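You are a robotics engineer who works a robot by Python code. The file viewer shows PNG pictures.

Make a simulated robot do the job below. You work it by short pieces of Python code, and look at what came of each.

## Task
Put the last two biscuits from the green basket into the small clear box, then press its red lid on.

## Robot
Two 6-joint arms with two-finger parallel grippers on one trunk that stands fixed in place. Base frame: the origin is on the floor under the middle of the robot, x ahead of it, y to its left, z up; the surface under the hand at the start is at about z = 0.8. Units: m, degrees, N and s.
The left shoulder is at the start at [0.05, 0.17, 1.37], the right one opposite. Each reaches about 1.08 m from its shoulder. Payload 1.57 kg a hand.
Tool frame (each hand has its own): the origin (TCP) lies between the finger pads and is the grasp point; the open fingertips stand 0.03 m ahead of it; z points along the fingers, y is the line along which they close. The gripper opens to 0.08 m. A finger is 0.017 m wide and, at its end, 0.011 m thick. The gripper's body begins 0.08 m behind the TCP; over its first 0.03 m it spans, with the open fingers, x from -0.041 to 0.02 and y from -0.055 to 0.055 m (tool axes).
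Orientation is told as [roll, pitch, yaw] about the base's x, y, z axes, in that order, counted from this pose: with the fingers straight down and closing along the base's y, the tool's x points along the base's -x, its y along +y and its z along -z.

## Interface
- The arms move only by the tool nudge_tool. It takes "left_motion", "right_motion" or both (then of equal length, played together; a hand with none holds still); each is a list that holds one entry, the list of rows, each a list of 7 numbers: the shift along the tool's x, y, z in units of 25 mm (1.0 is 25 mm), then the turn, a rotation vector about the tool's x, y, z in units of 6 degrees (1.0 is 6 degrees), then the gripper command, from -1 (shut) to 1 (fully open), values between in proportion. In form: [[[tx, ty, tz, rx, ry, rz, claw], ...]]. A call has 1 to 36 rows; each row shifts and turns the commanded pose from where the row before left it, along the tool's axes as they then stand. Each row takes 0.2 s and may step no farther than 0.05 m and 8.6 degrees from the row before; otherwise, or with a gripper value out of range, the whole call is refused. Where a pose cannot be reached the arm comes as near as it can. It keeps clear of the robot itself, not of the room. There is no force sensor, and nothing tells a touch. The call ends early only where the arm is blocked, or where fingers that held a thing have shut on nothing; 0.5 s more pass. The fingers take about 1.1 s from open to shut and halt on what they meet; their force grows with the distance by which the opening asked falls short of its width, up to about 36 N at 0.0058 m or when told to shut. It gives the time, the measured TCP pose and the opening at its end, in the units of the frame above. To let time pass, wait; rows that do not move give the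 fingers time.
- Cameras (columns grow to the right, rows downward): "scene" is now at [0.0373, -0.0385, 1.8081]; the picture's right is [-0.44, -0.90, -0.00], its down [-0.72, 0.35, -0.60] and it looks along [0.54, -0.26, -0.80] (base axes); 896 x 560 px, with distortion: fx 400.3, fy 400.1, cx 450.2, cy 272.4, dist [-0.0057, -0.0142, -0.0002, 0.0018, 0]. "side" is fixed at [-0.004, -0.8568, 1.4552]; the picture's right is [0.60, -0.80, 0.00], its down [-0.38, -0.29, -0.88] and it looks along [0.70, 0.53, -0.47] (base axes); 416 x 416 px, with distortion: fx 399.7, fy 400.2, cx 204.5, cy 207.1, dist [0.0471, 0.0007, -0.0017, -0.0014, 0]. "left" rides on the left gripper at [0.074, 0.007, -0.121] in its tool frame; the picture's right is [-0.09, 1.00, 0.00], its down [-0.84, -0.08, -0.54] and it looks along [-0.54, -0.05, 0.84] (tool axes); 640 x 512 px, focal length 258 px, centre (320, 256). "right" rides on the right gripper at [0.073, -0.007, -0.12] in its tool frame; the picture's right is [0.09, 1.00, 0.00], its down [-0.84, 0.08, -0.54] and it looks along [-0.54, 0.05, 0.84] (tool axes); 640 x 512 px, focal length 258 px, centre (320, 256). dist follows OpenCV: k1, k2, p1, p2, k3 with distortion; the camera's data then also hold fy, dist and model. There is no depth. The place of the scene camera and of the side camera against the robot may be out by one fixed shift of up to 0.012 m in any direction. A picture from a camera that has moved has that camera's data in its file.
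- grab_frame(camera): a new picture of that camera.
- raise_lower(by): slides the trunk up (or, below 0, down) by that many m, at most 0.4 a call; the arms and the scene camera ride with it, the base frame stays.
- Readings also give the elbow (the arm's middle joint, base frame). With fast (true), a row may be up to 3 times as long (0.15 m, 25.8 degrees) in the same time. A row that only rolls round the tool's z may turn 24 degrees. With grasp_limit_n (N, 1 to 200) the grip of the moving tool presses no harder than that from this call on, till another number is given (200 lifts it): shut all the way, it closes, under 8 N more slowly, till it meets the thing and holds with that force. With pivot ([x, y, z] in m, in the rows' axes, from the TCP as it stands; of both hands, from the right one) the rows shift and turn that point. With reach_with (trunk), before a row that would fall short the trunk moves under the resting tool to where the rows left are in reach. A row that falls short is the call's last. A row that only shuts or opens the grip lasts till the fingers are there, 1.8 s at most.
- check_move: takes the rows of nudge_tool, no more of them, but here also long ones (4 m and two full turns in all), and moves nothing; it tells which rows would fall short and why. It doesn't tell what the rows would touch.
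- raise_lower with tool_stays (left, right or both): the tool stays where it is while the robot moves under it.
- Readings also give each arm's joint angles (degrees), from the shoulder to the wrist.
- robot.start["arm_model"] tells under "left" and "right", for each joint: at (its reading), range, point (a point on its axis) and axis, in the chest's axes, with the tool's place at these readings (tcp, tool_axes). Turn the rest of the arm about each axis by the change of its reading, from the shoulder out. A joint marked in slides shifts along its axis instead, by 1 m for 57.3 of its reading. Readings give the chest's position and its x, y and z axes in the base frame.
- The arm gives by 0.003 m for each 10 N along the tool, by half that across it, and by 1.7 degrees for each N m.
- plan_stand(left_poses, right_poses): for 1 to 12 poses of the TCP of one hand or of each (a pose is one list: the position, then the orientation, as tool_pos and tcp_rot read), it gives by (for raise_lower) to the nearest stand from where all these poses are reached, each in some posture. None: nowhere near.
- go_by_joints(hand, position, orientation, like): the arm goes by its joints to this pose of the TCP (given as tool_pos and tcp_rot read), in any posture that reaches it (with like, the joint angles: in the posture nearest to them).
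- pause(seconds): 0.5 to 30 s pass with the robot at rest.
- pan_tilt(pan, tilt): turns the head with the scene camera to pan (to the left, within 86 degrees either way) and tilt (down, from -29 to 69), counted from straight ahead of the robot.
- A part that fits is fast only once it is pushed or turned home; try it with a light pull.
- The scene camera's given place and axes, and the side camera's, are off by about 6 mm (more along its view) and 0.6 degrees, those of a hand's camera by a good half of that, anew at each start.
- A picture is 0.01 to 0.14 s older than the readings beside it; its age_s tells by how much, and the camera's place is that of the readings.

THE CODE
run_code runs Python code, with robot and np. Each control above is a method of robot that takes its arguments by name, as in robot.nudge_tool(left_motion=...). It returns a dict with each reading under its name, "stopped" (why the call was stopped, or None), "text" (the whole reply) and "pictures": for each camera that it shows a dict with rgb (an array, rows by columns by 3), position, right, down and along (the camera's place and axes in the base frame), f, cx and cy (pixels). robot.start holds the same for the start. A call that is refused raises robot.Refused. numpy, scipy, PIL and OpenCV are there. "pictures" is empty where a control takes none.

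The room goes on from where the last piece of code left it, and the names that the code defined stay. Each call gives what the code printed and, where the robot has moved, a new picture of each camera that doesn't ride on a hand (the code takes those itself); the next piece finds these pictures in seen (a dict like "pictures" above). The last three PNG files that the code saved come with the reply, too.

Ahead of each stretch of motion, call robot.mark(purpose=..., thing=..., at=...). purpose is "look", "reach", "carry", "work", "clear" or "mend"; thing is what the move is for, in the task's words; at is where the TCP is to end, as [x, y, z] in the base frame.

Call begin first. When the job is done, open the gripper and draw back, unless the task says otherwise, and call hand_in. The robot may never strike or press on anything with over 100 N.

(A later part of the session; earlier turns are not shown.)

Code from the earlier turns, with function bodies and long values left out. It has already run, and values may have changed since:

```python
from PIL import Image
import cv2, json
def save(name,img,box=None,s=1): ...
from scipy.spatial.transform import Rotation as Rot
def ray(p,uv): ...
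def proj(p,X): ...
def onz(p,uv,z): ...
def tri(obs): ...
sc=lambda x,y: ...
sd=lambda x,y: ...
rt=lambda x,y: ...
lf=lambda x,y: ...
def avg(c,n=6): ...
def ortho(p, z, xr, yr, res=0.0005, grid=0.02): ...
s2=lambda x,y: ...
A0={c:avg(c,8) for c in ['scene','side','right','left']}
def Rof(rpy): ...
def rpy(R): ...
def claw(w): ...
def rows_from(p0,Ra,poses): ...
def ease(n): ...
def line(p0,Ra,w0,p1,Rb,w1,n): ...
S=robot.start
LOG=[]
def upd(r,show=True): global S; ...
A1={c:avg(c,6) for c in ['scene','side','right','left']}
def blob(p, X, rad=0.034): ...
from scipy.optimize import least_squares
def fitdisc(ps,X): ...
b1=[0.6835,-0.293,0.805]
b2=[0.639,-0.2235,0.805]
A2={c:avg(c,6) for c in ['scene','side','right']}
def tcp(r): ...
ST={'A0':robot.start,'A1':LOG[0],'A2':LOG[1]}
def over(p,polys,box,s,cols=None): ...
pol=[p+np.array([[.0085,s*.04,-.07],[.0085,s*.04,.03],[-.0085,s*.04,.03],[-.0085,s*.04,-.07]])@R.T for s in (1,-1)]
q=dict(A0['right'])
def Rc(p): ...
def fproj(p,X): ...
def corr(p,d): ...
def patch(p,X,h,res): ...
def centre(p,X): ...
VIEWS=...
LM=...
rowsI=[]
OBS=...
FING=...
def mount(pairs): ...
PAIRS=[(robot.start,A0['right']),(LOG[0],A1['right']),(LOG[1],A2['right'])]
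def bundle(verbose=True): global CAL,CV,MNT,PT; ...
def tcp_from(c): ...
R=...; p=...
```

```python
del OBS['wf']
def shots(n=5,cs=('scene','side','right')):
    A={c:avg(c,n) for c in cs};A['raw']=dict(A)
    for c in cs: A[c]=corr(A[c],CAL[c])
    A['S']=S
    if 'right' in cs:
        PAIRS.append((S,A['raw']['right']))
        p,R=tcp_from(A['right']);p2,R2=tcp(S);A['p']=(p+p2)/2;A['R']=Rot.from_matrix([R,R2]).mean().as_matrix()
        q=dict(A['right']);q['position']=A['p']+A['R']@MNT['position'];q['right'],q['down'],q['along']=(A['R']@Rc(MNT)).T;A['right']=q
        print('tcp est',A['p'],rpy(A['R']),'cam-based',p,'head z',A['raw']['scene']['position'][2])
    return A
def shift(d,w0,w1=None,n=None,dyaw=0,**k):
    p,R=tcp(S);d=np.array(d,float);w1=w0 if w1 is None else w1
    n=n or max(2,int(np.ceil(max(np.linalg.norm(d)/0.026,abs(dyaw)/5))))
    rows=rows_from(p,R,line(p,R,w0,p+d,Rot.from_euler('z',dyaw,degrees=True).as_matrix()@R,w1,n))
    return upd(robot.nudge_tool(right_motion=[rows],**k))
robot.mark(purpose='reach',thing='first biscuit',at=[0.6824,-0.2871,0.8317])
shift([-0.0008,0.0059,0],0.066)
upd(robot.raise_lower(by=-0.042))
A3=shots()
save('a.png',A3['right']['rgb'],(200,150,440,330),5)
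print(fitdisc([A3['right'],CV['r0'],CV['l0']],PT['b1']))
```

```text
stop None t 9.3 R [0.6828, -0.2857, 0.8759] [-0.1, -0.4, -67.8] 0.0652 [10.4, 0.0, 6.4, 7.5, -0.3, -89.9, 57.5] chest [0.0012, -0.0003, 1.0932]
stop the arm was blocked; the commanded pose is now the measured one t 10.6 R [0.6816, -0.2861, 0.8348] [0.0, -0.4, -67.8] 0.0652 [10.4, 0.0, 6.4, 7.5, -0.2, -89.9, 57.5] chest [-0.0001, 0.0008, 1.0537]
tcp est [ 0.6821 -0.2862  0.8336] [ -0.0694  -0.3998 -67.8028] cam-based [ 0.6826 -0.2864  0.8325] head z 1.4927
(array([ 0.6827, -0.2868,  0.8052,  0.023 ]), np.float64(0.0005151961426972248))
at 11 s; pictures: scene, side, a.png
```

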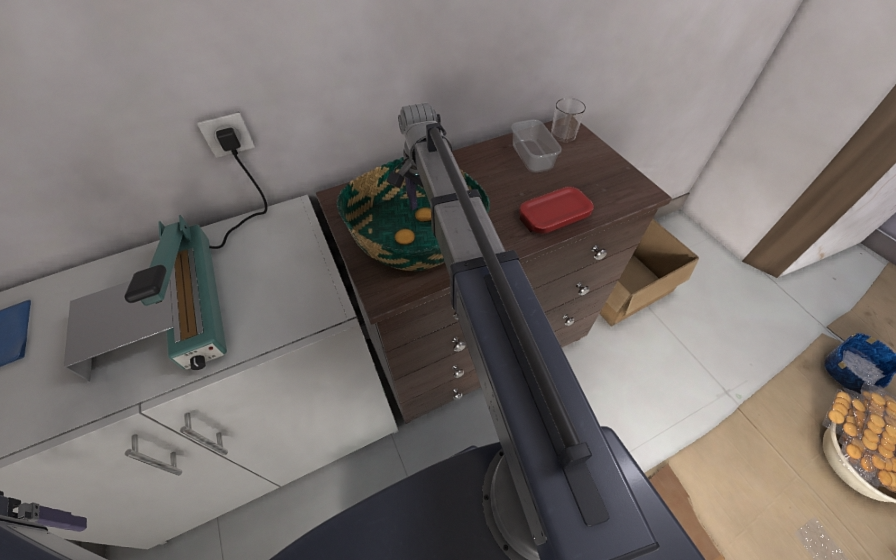

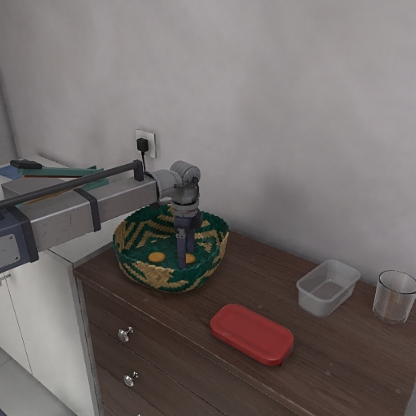

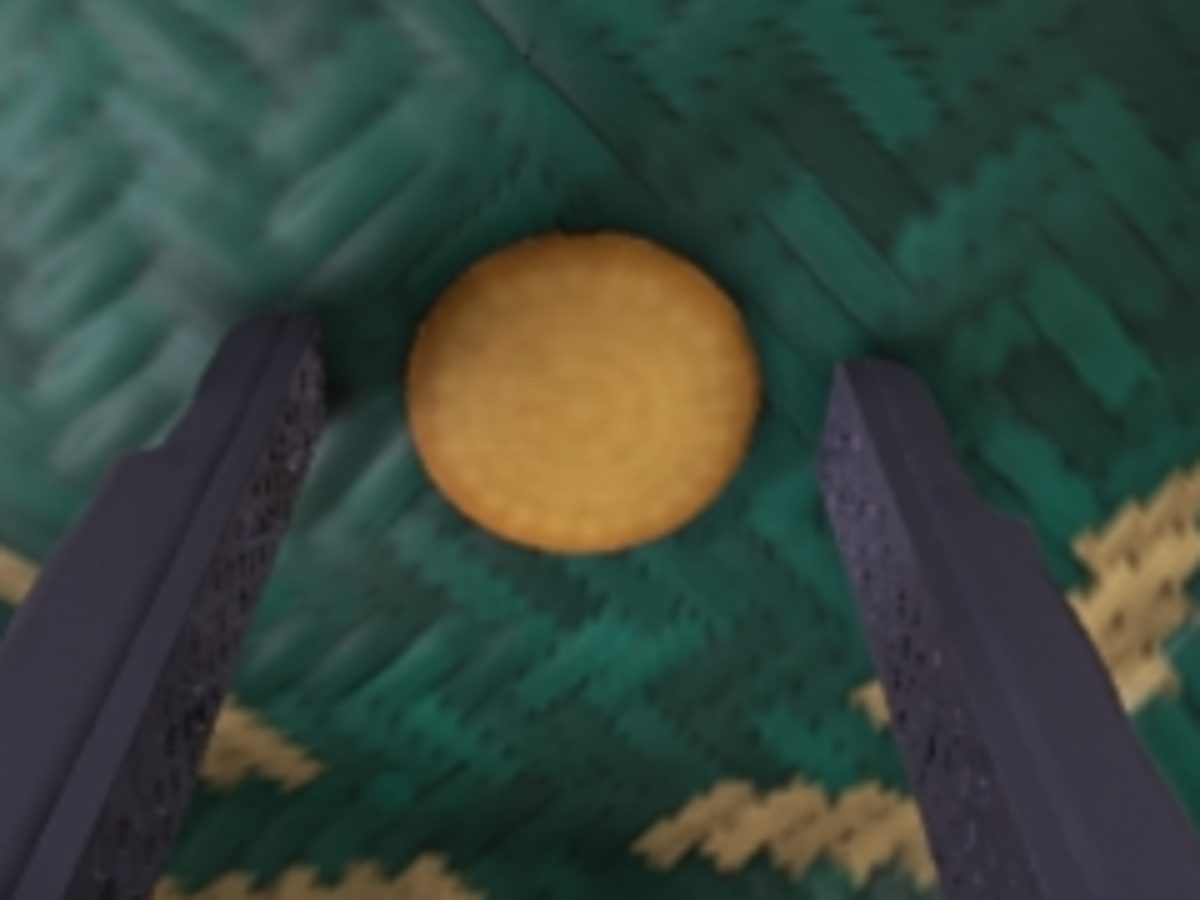

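```python
print(S['text'])
r=upd(robot.nudge_tool(right_motion=[[[0,0,0,0,0,0,-1]]],grasp_limit_n=8))
A4=shots()
save('a.png',A4['right']['rgb'],(200,150,440,330),5)
save('b.png',np.hstack([ortho(c,0.857,(0.64,0.88),(-0.74,-0.56),0.0004) for c in [CV['r0'],CV['r1'],A4['scene']]]))
```

```text
time: 10.6
left_tool_pos: [0.3189, 0.4801, 0.8332]
left_tcp_rot: [0.0, 0.0, 0.1]
left_width: 0.08
left_joint angles: [48.9, 0.0, 0.1, 0.5, -0.1, -90.0, -48.9]
left_elbow: [0.2531, 0.4045, 1.0531]
right_tool_pos: [0.6816, -0.2861, 0.8348]
right_tcp_rot: [0.0, -0.4, -67.8]
right_width: 0.0652
right_joint angles: [10.4, 0.0, 6.4, 7.5, -0.2, -89.9, 57.5]
right_elbow: [0.581, -0.2697, 1.0552]
trunk travel left (down, up): [-0.56, 0.41]
chest position: [-0.0001, 0.0008, 1.0537]
chest axes: [[1.0, 0.0, 0.0001], [0.0, 1.0, -0.0003], [-0.0001, 0.0003, 1.0]]
head pan, tilt: [-26.1, 53.0]
stopped: the arm was blocked; the commanded pose is now the measured one
stop None t 12.6 R [0.6819, -0.2865, 0.8348] [0.1, -0.2, -67.8] 0.0453 [10.5, 0.0, 6.4, 7.5, -0.1, -89.9, 57.4] chest [0.0, 0.0009, 1.0537]
tcp est [ 0.6828 -0.2864  0.8342] [  0.0764  -0.1613 -67.8119] cam-based [ 0.6838 -0.2863  0.8336] head z 1.4927
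at 13 s; pictures: scene, side, a.png, b.png
```

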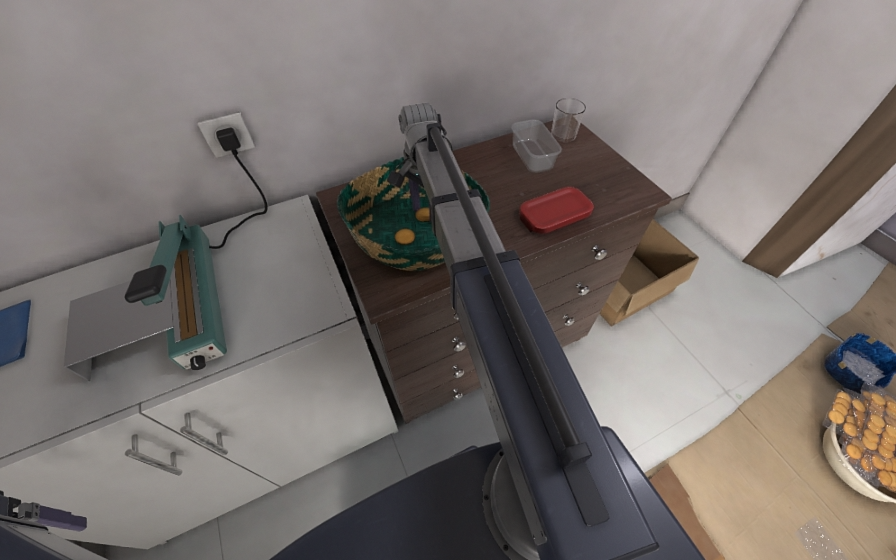

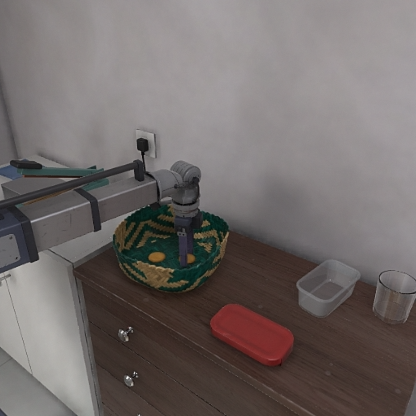

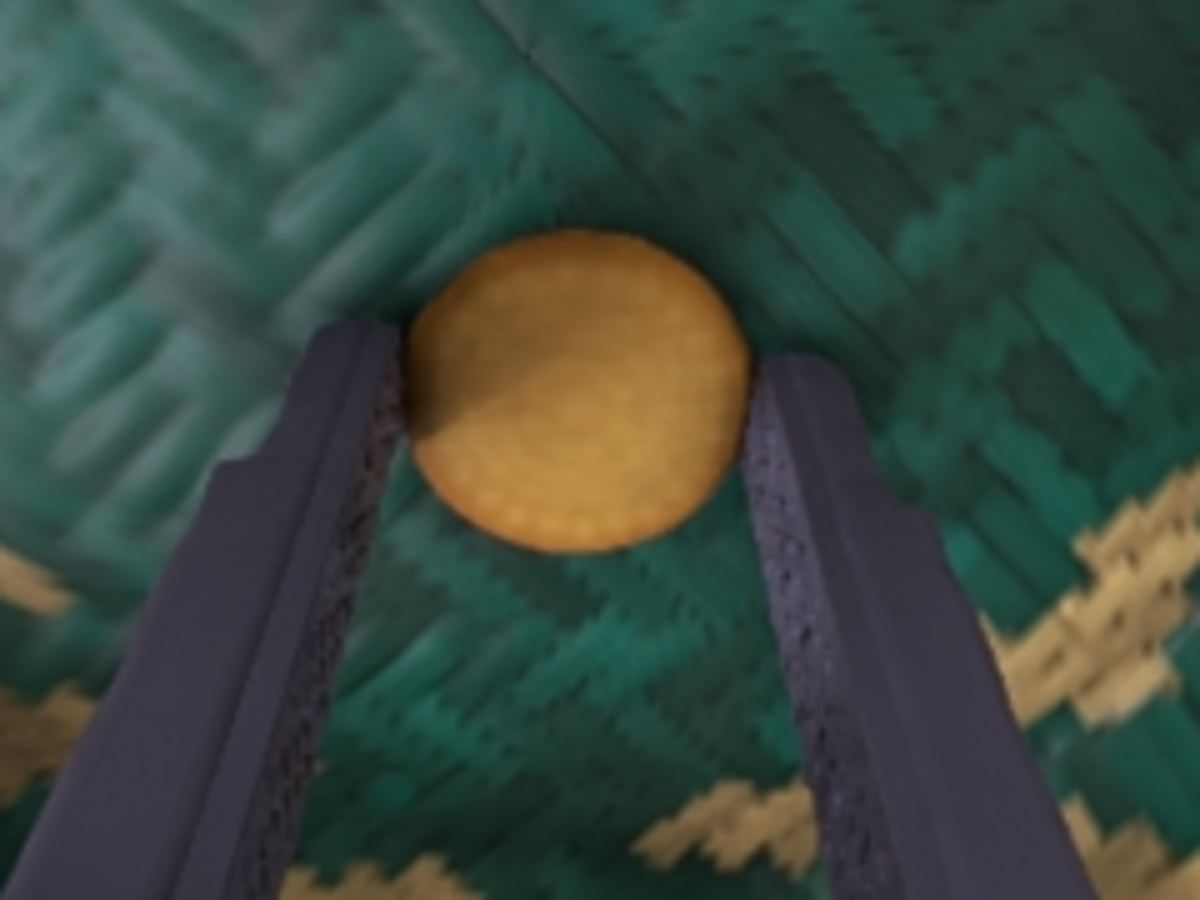

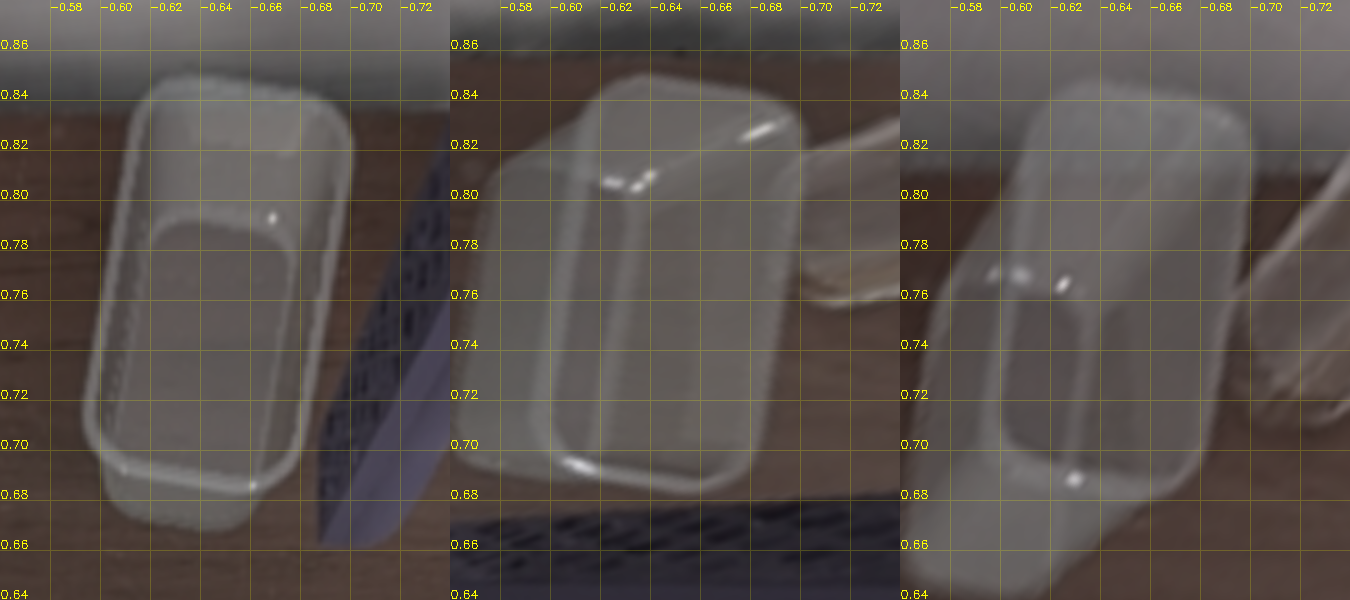

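```python
save('a.png',np.vstack([np.hstack([ortho(c,z,(0.48,0.88),(-0.46,-0.06),0.001,0.04) for c in [CV['r0'],CV['r1'],CV['d']]]) for z in (0.885,0.905)]))
save('b.png',np.hstack([ortho(c,0.89,(0.72,0.88),(-0.85,-0.70),0.0004) for c in [CV['s1'],A4['scene'],CV['d']]]))
save('c.png',np.hstack([ortho(c,0.80,(0.66,0.88),(-0.72,-0.57),0.0004) for c in [CV['r0'],CV['r1'],CV['d']]]))
```

```text
at 13 s; pictures: a.png, b.png, c.png
```

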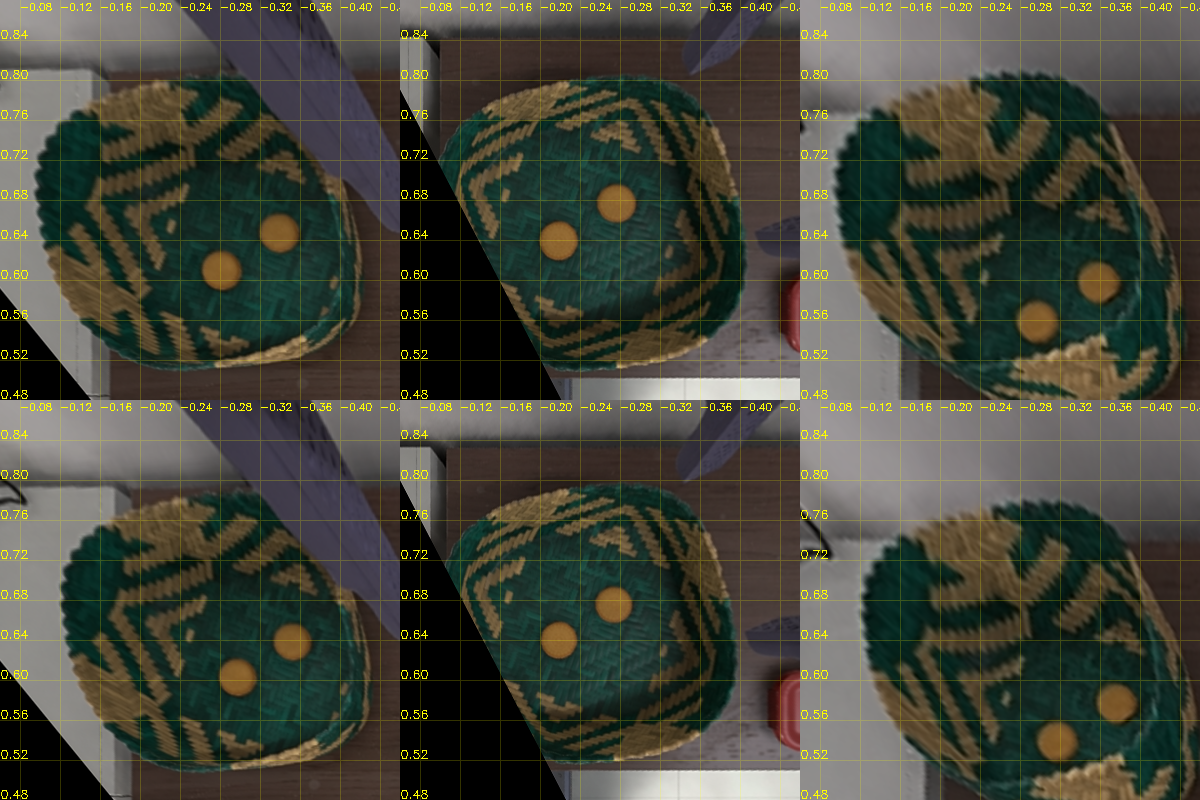

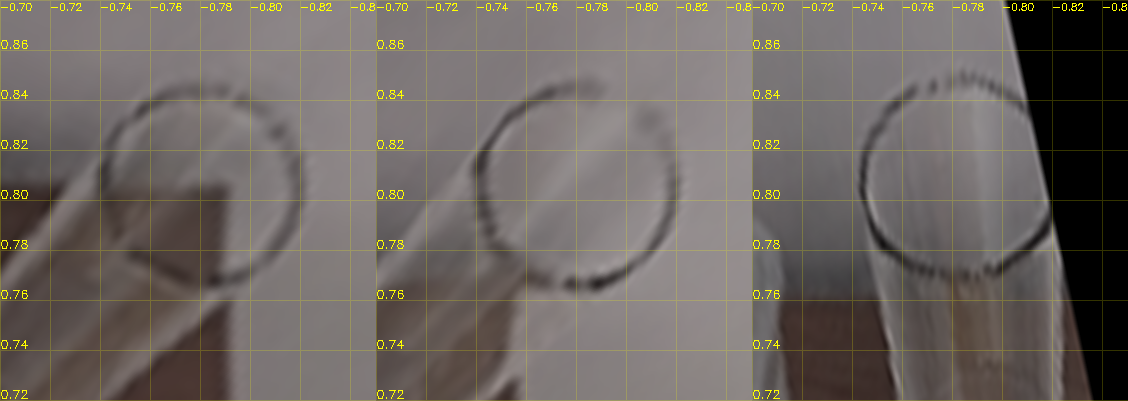

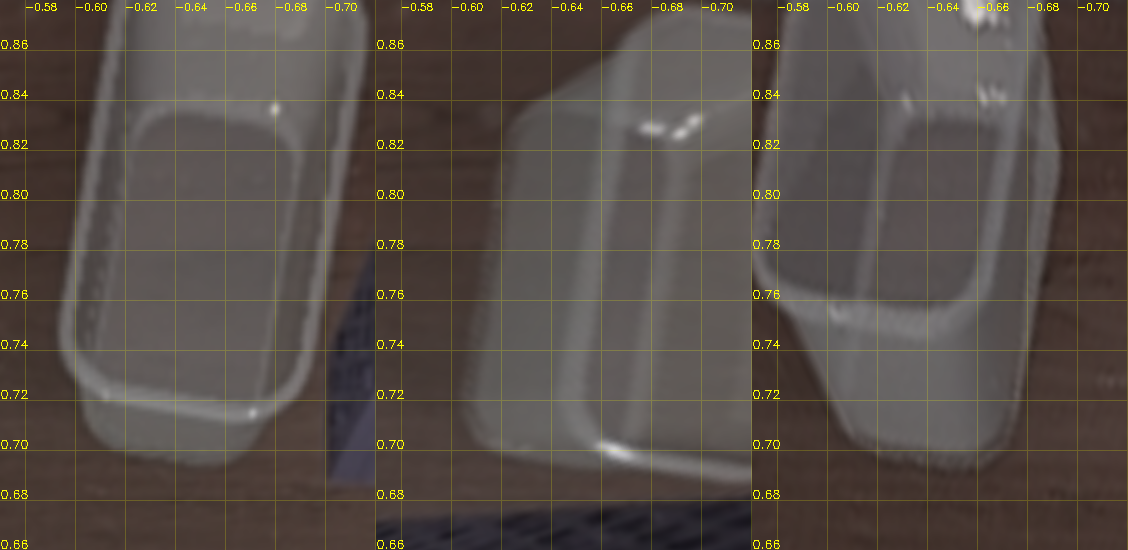

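```python
BC=np.array([0.766,-0.647]);bu=np.array([np.cos(np.radians(-9)),np.sin(np.radians(-9))])
t1=BC+0.029*bu
robot.mark(purpose='carry',thing='first biscuit',at=[*map(float,t1),0.834])
upd(robot.raise_lower(by=0.11))
assert 0.04<S['right_width']<0.05
shift([t1[0]-0.6825,t1[1]+0.2863,0],0.0)
A5=shots()
save('a.png',A5['right']['rgb'],(120,60,520,380),3)
save('b.png',np.hstack([ortho(A5['right'],z,(0.64,0.88),(-0.74,-0.56),0.0004) for z in (0.857,0.80)]))
```

```text
stop None t 14.4 R [0.6819, -0.2856, 0.9426] [0.1, -0.3, -67.8] 0.0453 [10.4, 0.0, 6.4, 7.5, -0.1, -89.9, 57.4] chest [-0.0002, 0.0004, 1.1633]
stop None t 18.4 R [0.7882, -0.6356, 0.9452] [0.1, -0.3, -67.8] 0.0453 [32.2, 0.0, 13.4, 13.6, -0.1, -89.8, 35.6] chest [0.0, -0.0006, 1.1637]
tcp est [ 0.7881 -0.6354  0.9444] [  0.1095  -0.2297 -67.8054] cam-based [ 0.7879 -0.6351  0.9437] head z 1.603
at 18 s; pictures: scene, side, a.png, b.png
```

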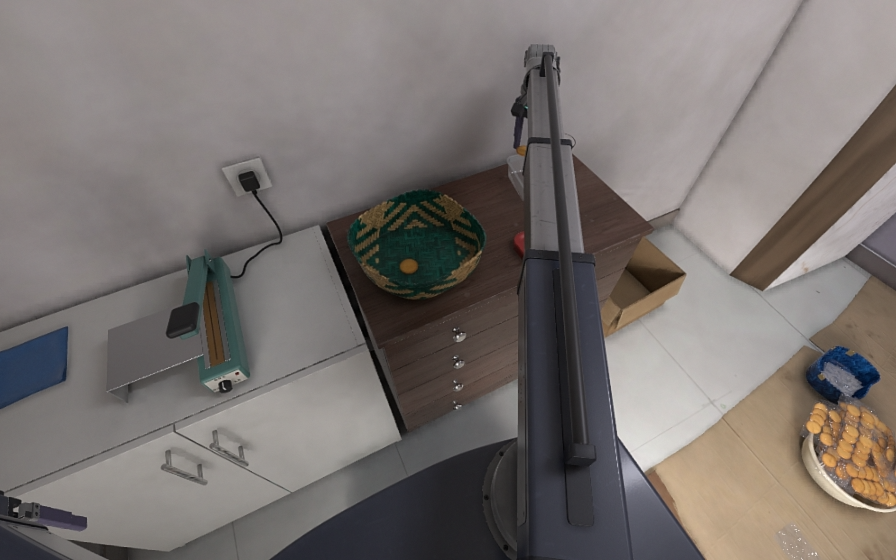

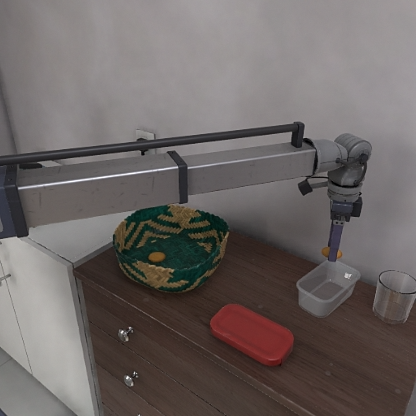

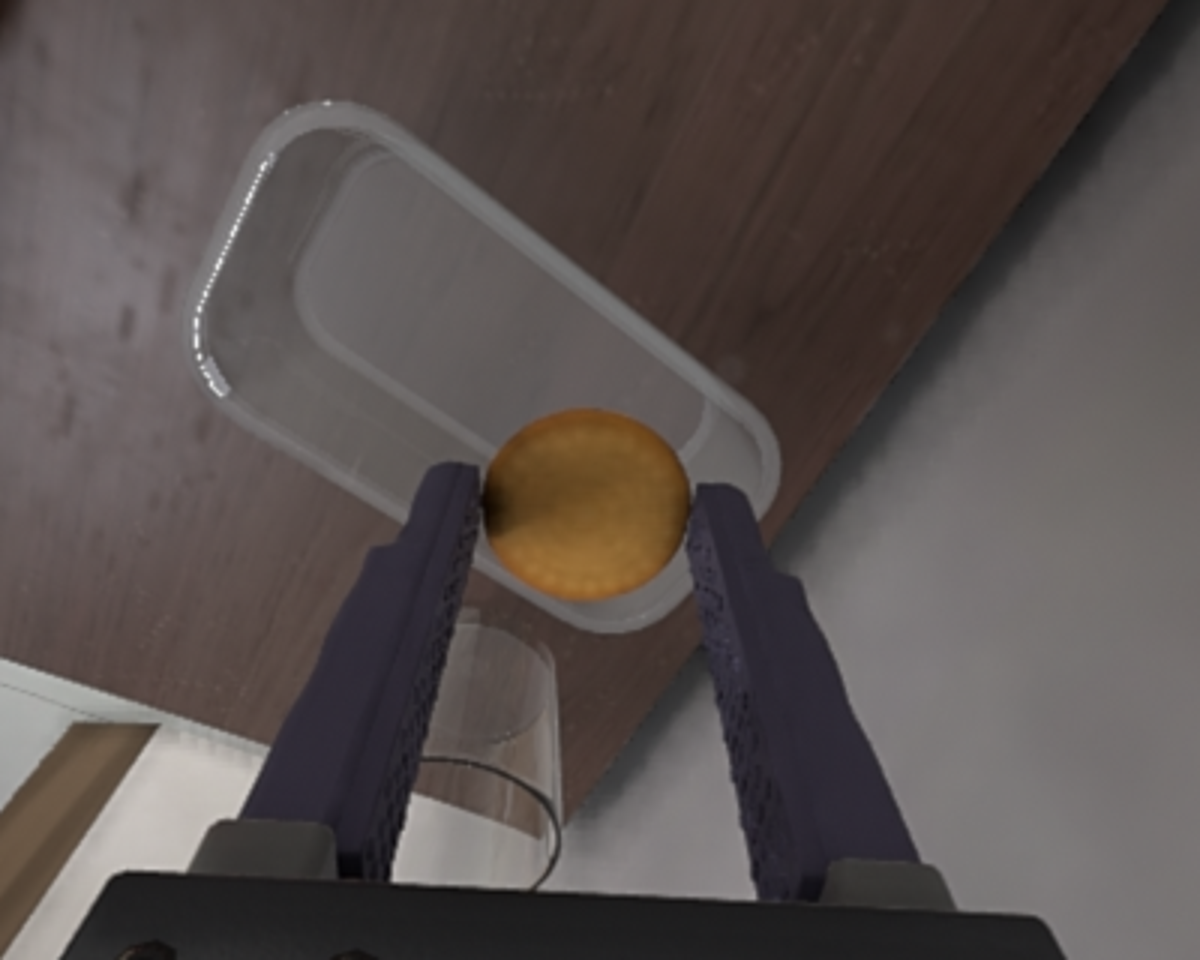

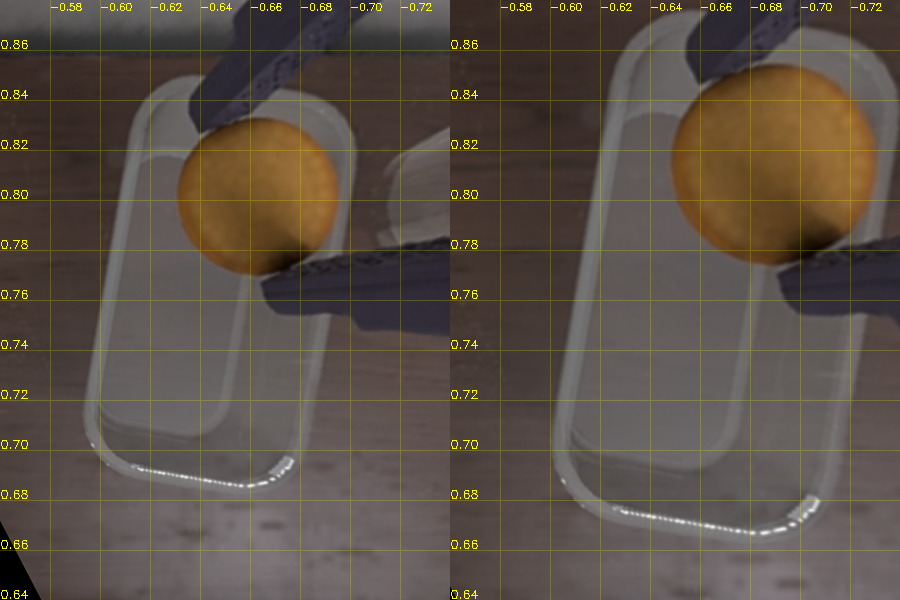

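```python
print(S['text'])
SH=np.array([0.05,-0.17])
def lean(az,ang): return Rot.from_rotvec(np.radians(ang)*np.array([np.sin(np.radians(az)),-np.cos(np.radians(az)),0])).as_matrix()
def wpath(p0,Ra,w0,tipxy,Rb,w1,n,off=0.03):
    # wrist stays at one height; tipxy is where the point 'off' ahead of the TCP ends
    W0=p0-0.22*Ra[:,2];W1=np.array([*(np.array(tipxy)-(0.22+off)*Rb[:2,2]),W0[2]])
    return [(W+0.22*R[:,2],R,w) for W,R,w in line(W0,Ra,w0,W1,Rb,w1,n)]
for ang in (2,3,4,5):
    Rb=lean(-33,ang)@Rof([0,0,-68])
    po=wpath(A5['p'],A5['R'],0,t1,Rb,0,3)
    print(ang,np.linalg.norm((po[-1][0]-0.22*Rb[:,2])[:2]-SH),robot.check_move(right_motion=[rows_from(A5['p'],A5['R'],po)])['text'])
```

```text
time: 18.4
left_tool_pos: [0.3189, 0.4797, 0.9446]
left_tcp_rot: [0.0, 0.1, 0.1]
left_width: 0.08
left_joint angles: [48.9, 0.0, 0.1, 0.5, -0.1, -90.0, -48.9]
left_elbow: [0.2556, 0.4044, 1.1667]
right_tool_pos: [0.7882, -0.6356, 0.9452]
right_tcp_rot: [0.1, -0.3, -67.8]
right_width: 0.0453
right_joint angles: [32.2, 0.0, 13.4, 13.6, -0.1, -89.8, 35.6]
right_elbow: [0.7026, -0.5787, 1.1655]
right hand out of reach, approached as far as the arm can: row 14 (row 14: joint 2, 3 at its end (1 is at the shoulder); short by 0.013 m and 0.0 degrees)
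right joints allow a turn about the tool's z of: [130.0, -200.0]
trunk travel left (down, up): [-0.67, 0.3]
chest position: [0.0, -0.0006, 1.1637]
chest axes: [[1.0, 0.0, -0.0003], [0.0, 1.0, 0.0002], [0.0003, -0.0002, 1.0]]
head pan, tilt: [-26.1, 53.0]
2 0.8780505576048914 right hand would fall short: row 2 (row 2: joint 2, 3 at its end (1 is at the shoulder); short by 0.007 m and 0.0 degrees; no clear posture reaches the last pose from here; with reach_with the robot looks for a place from which the rows are in reach)
3 0.8736914510377427 every row is in reach
4 0.8693363300561076 every row is in reach
5 0.8649865212730143 every row is in reach
at 18 s; pictures: scene, side
```

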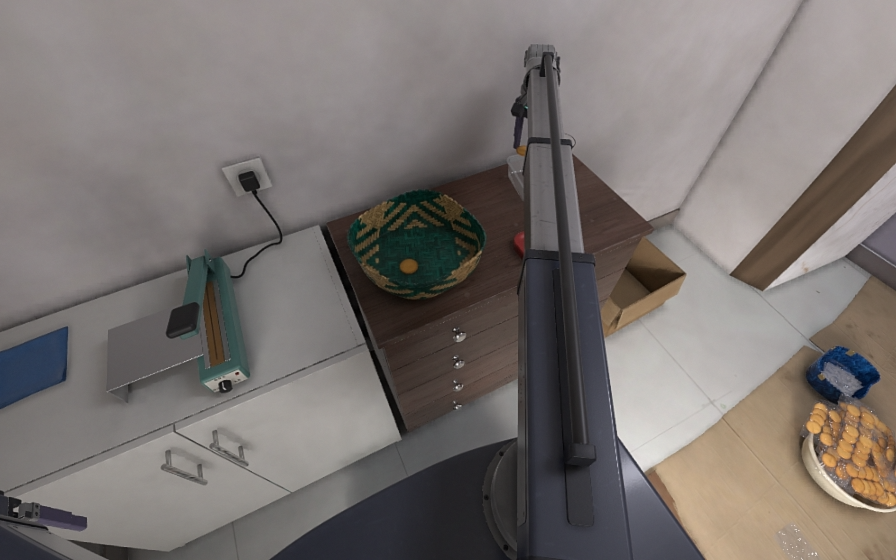

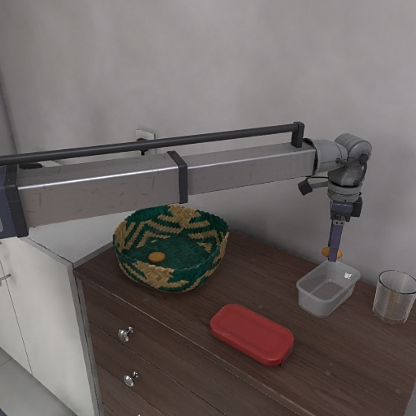

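```python
def go(A,tipxy,Rb,w0,w1,n,check=True,**k):
    p,R=(A['p'],A['R']) if isinstance(A,dict) else A
    rows=rows_from(p,R,wpath(p,R,w0,tipxy,Rb,w1,n))
    t=robot.check_move(right_motion=[rows])['text']
    assert 'every row' in t,t
    r=upd(robot.nudge_tool(right_motion=[rows],**k))
    if 'reach' in r['text']: print(r['text'])
    return r
def tip(A): return A['p']+0.03*A['R'][:,2]
go(A5,t1,lean(-33,4)@Rof([0,0,-68]),0,0,3)
A6=shots();print('tip',tip(A6),t1)
save('a.png',A6['right']['rgb'],(120,60,520,380),3)
save('b.png',np.hstack([ortho(A6['right'],z,(0.64,0.88),(-0.74,-0.56),0.0004) for z in (0.857,0.80)]))
```

```text
stop None t 19.4 R [0.7939, -0.6502, 0.9442] [2.2, -3.3, -68.0] 0.0453 [32.9, 0.0, 13.4, 13.5, -0.1, -86.0, 35.0] chest [0.0, -0.0006, 1.1637]
tcp est [ 0.7937 -0.65    0.9437] [  2.2196  -3.3257 -67.9314] cam-based [ 0.7935 -0.6498  0.9431] head z 1.603
tip [ 0.7955 -0.6512  0.9137] [ 0.7946 -0.6515]
at 19 s; pictures: scene, side, a.png, b.png
```

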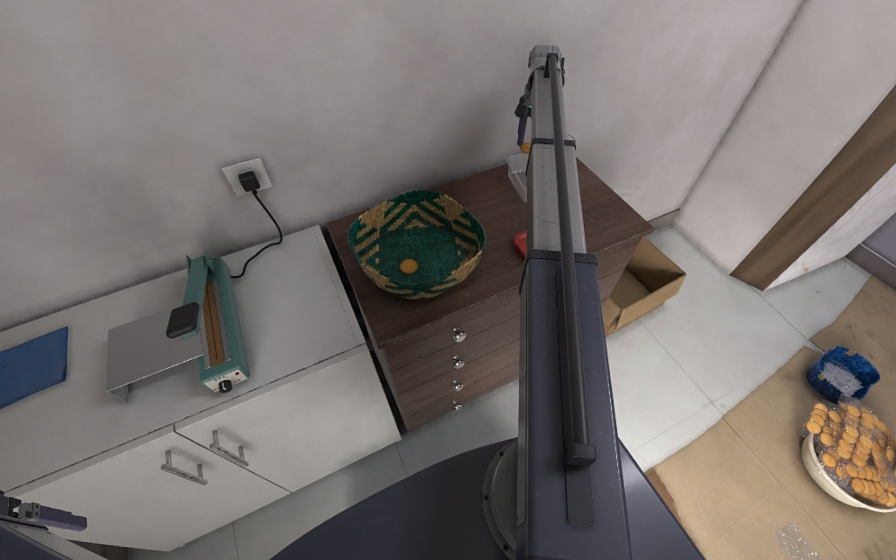

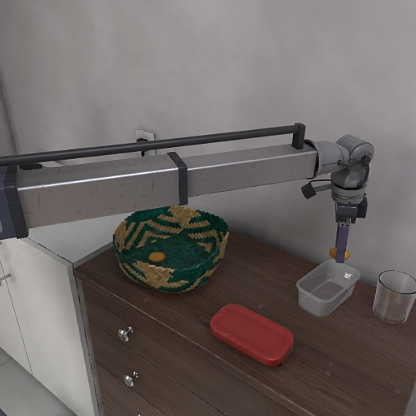

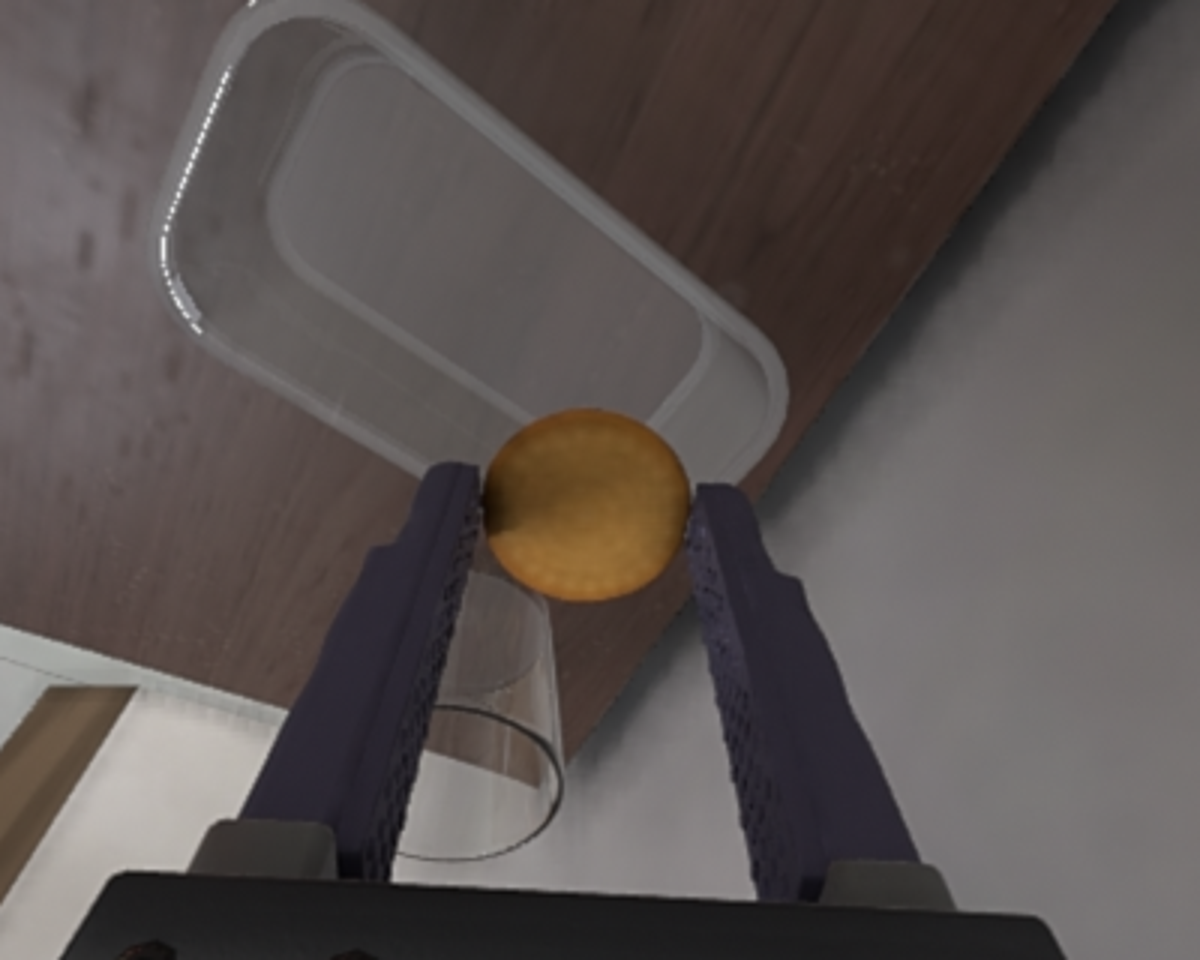

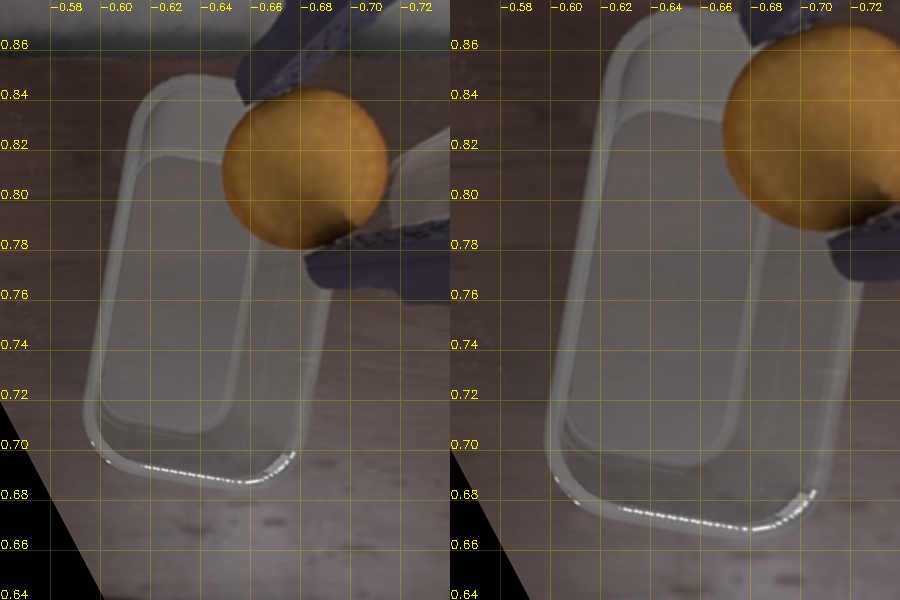

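```python
upd(robot.raise_lower(by=-0.109))
A7=shots();print('tip',tip(A7),t1)
save('a.png',A7['right']['rgb'],None,2)
```

```text
stop None t 21.2 R [0.7933, -0.6499, 0.8353] [2.1, -3.4, -67.9] 0.0453 [32.8, 0.0, 13.4, 13.5, -0.2, -86.1, 35.0] chest [0.0005, -0.0009, 1.0553]
tcp est [ 0.7933 -0.6505  0.8346] [  2.0891  -3.3904 -67.8629] cam-based [ 0.7934 -0.6511  0.834 ] head z 1.494
tip [ 0.795  -0.6517  0.8047] [ 0.7946 -0.6515]
at 21 s; pictures: scene, side, a.png
```

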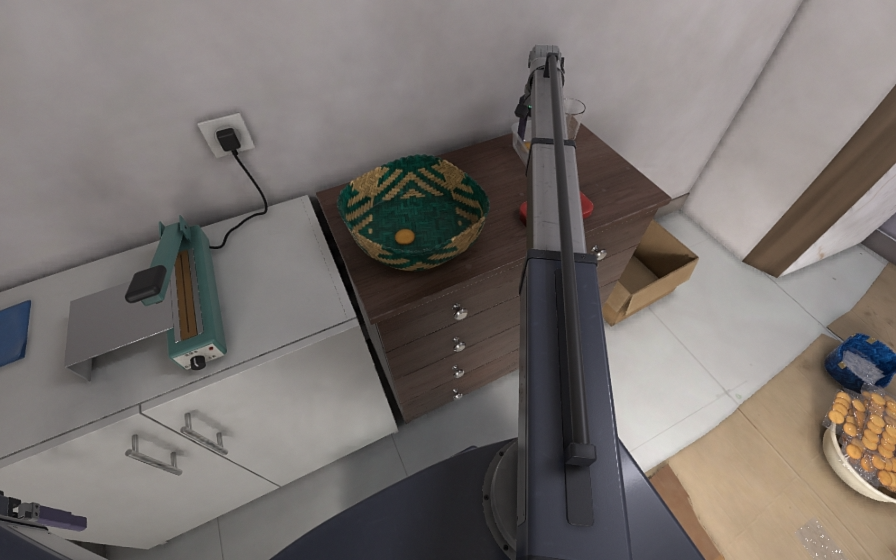

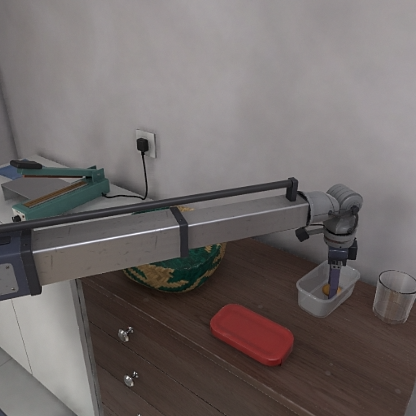

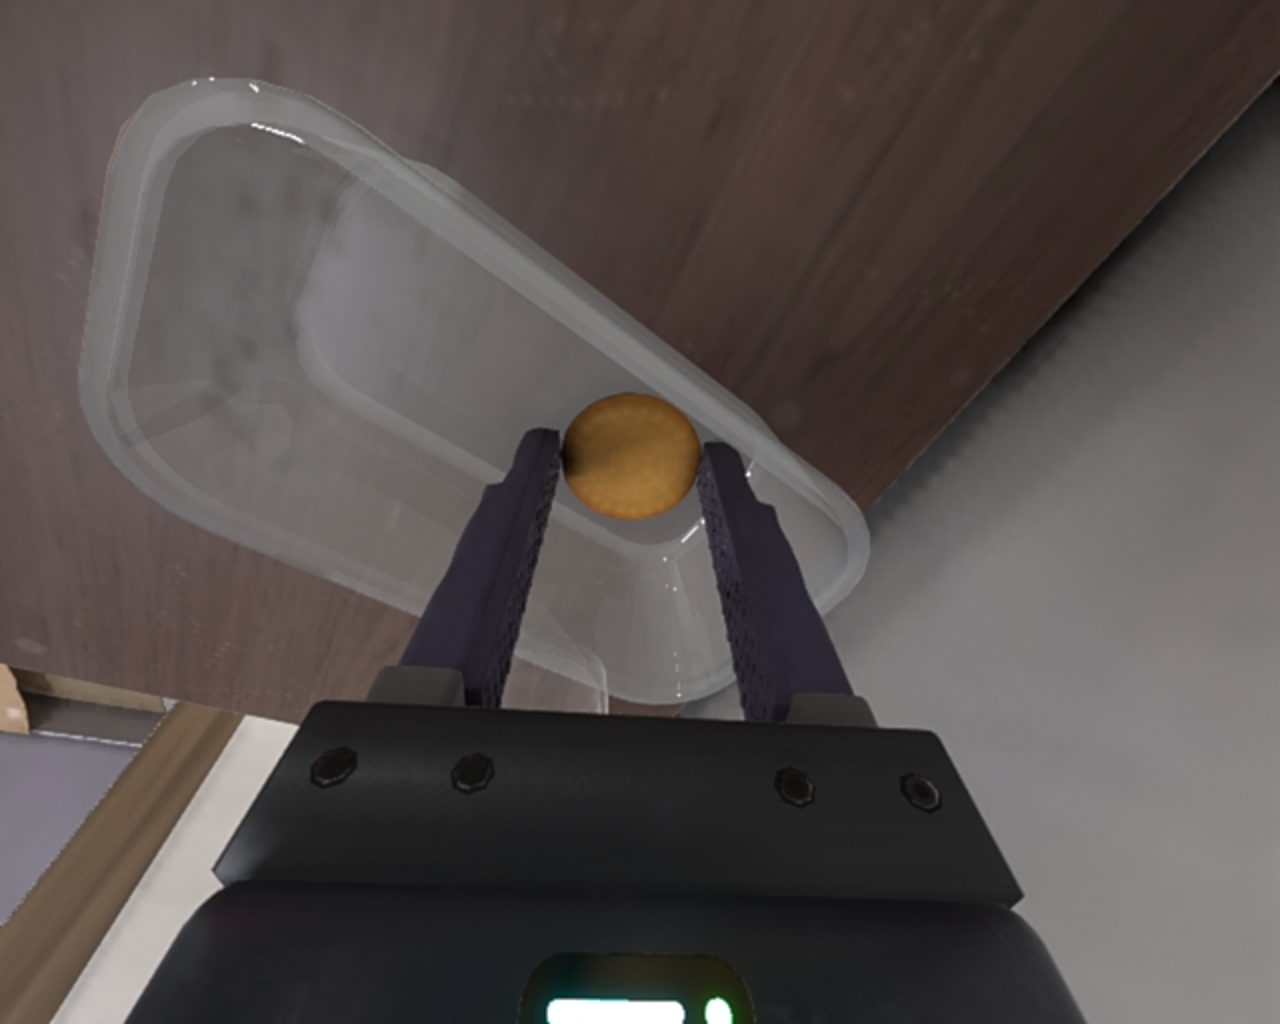

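```python
robot.mark(purpose='clear',thing='first biscuit',at=[0.7935,-0.650,0.944])
upd(robot.nudge_tool(right_motion=[[[0,0,0,0,0,0,claw(0.052)]]]))
assert S['right_width']>0.049
A8=shots()
upd(robot.raise_lower(by=0.109))
A9=shots()
robot.mark(purpose='reach',thing='second biscuit',at=[0.6376,-0.217,0.834])
go(A9,(0.6376,-0.217),Rof([0,0,-68]),0.052,0.066,18)
A10=shots();print('tip',tip(A10))
print(fitdisc([A10['right'],CV['r0'],CV['l0']],PT['b2']), onz(A10['right'],centre(A10['right'],PT['b2']),0.8052))
save('a.png',A9['right']['rgb'],(120,60,520,380),2.5)
save('b.png',A10['right']['rgb'],(120,60,520,380),2.5)
```

```text
stop None t 21.9 R [0.7929, -0.6502, 0.8355] [1.9, -3.2, -67.9] 0.0515 [32.8, 0.0, 13.4, 13.6, -0.3, -86.3, 35.0] chest [0.0002, -0.0009, 1.0553]
tcp est [ 0.7932 -0.6504  0.8354] [  1.8546  -3.2988 -67.8704] cam-based [ 0.7935 -0.6505  0.8352] head z 1.494
stop None t 23.8 R [0.7948, -0.6512, 0.9442] [2.1, -3.2, -68.0] 0.0523 [32.8, 0.0, 13.4, 13.6, -0.2, -86.1, 35.0] chest [0.0006, -0.0004, 1.1634]
tcp est [ 0.7947 -0.6508  0.9438] [  2.0811  -3.2599 -67.9277] cam-based [ 0.7946 -0.6505  0.9434] head z 1.6025
stop None t 27.9 R [0.637, -0.2162, 0.9441] [0.1, -0.4, -68.2] 0.0666 [4.4, 0.0, 5.3, 5.4, -0.2, -89.6, 63.9] chest [-0.0006, 0.001, 1.1642]
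tcp est [ 0.6372 -0.216   0.9438] [  0.1385  -0.4348 -68.1821] cam-based [ 0.6375 -0.2159  0.9435] head z 1.6026
tip [ 0.6374 -0.2162  0.9138]
(array([ 0.6378, -0.217 ,  0.8055,  0.0231]), np.float64(0.0005871923295248214)) [ 0.6386 -0.2166  0.8052]
at 28 s; pictures: scene, side, a.png, b.png
```

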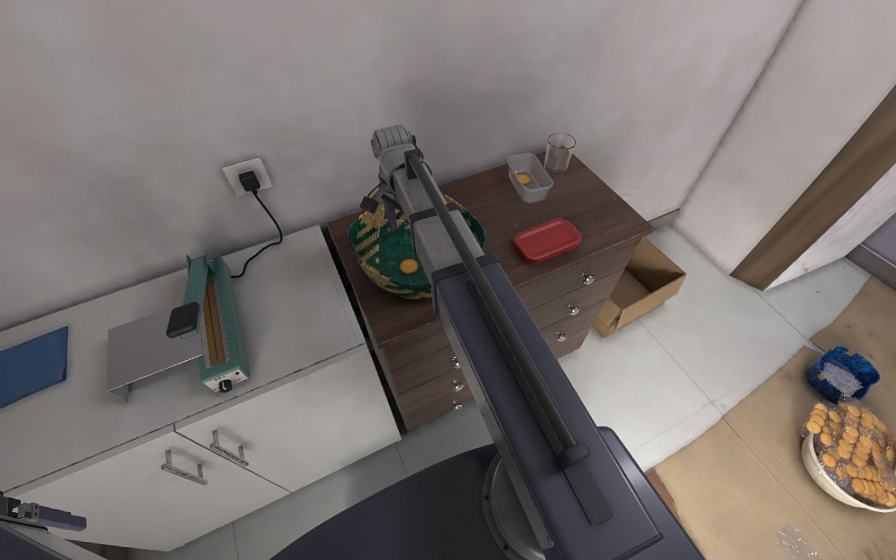

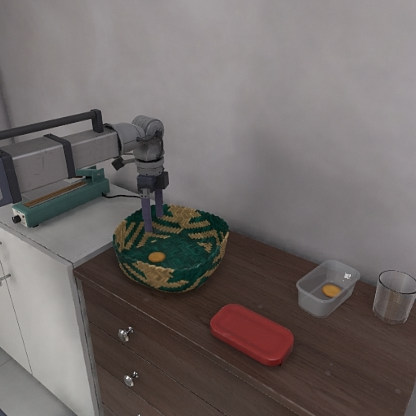

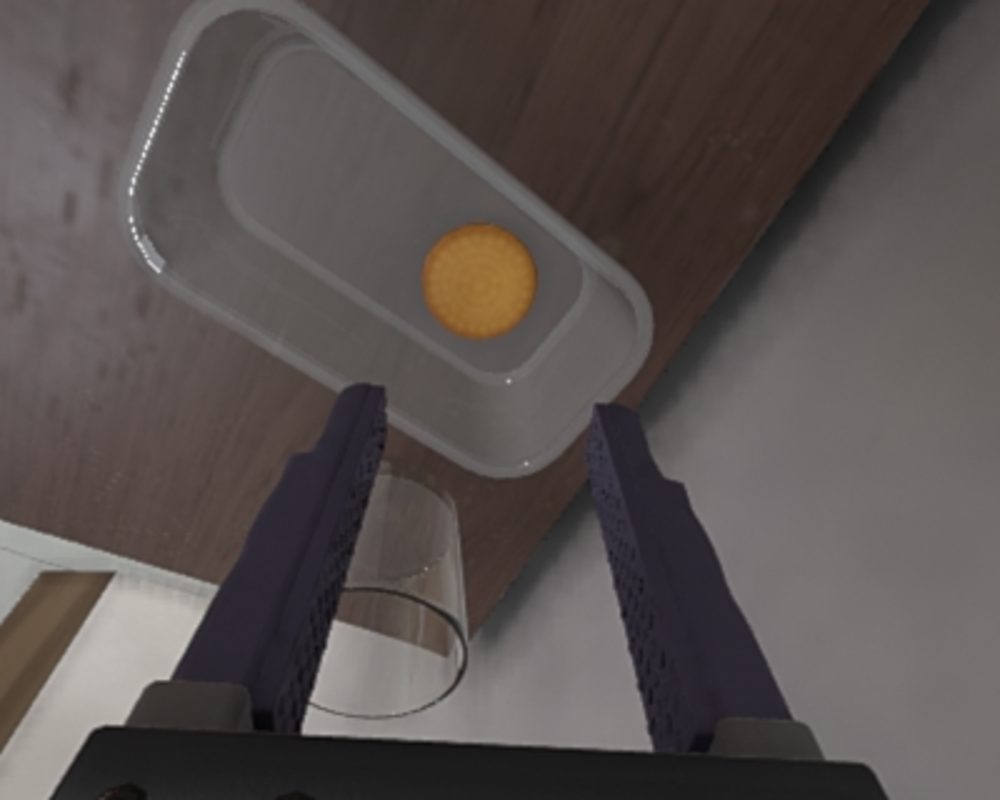

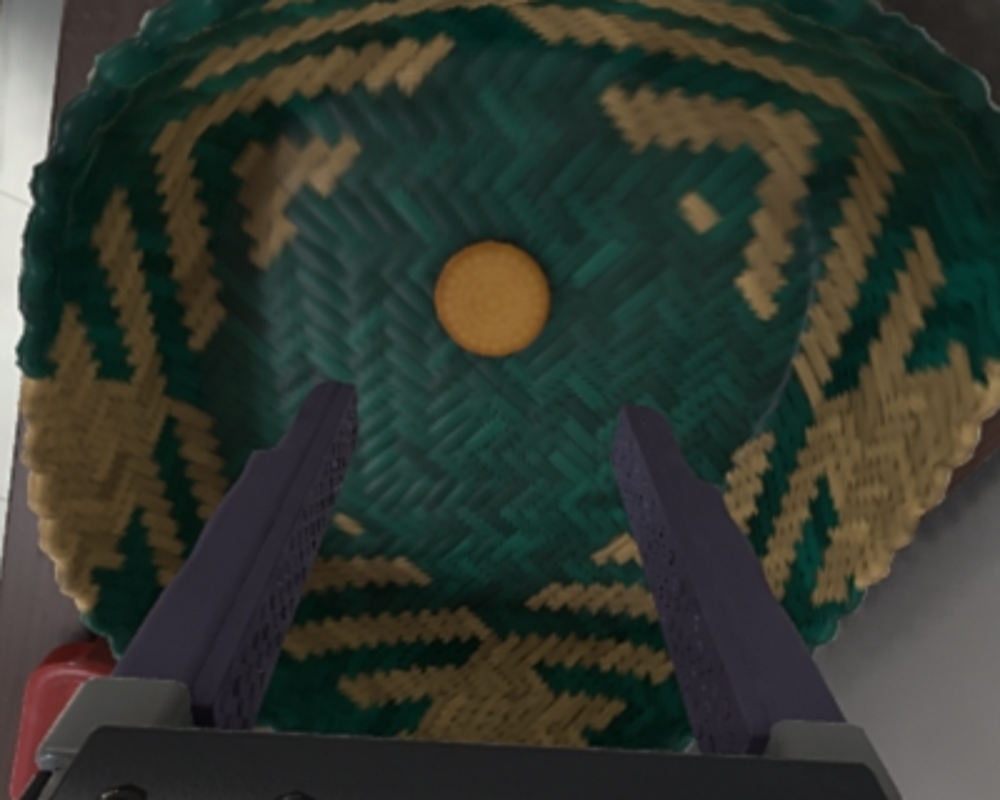

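```python
upd(robot.raise_lower(by=-0.1094))
upd(robot.nudge_tool(right_motion=[[[0,0,0,0,0,0,-1]]],grasp_limit_n=8))
A11=shots()
save('a.png',A11['right']['rgb'],(200,150,440,330),4)
save('b.png',np.hstack([ortho(A['right'],0.857,(0.64,0.88),(-0.72,-0.58),0.0004) for A in (A6,A7,A8,A9)]))
print(onz(A9['right'],centre(A9['right'],[*t1,0.804]),0.804))
```

```text
stop None t 29.8 R [0.6373, -0.2161, 0.8345] [0.1, -0.4, -68.2] 0.0666 [4.4, 0.0, 5.3, 5.4, -0.2, -89.7, 63.8] chest [0.0006, 0.0007, 1.0562]
stop None t 31.7 R [0.6383, -0.2148, 0.8344] [0.0, -0.5, -68.2] 0.0453 [4.3, 0.0, 5.3, 5.5, -0.3, -89.7, 63.9] chest [0.0006, 0.0008, 1.0562]
tcp est [ 0.6376 -0.2147  0.834 ] [  0.0818  -0.478  -68.1923] cam-based [ 0.6368 -0.2147  0.8337] head z 1.4935
[ 0.7954 -0.6525  0.804 ]
at 32 s; pictures: scene, side, a.png, b.png
```

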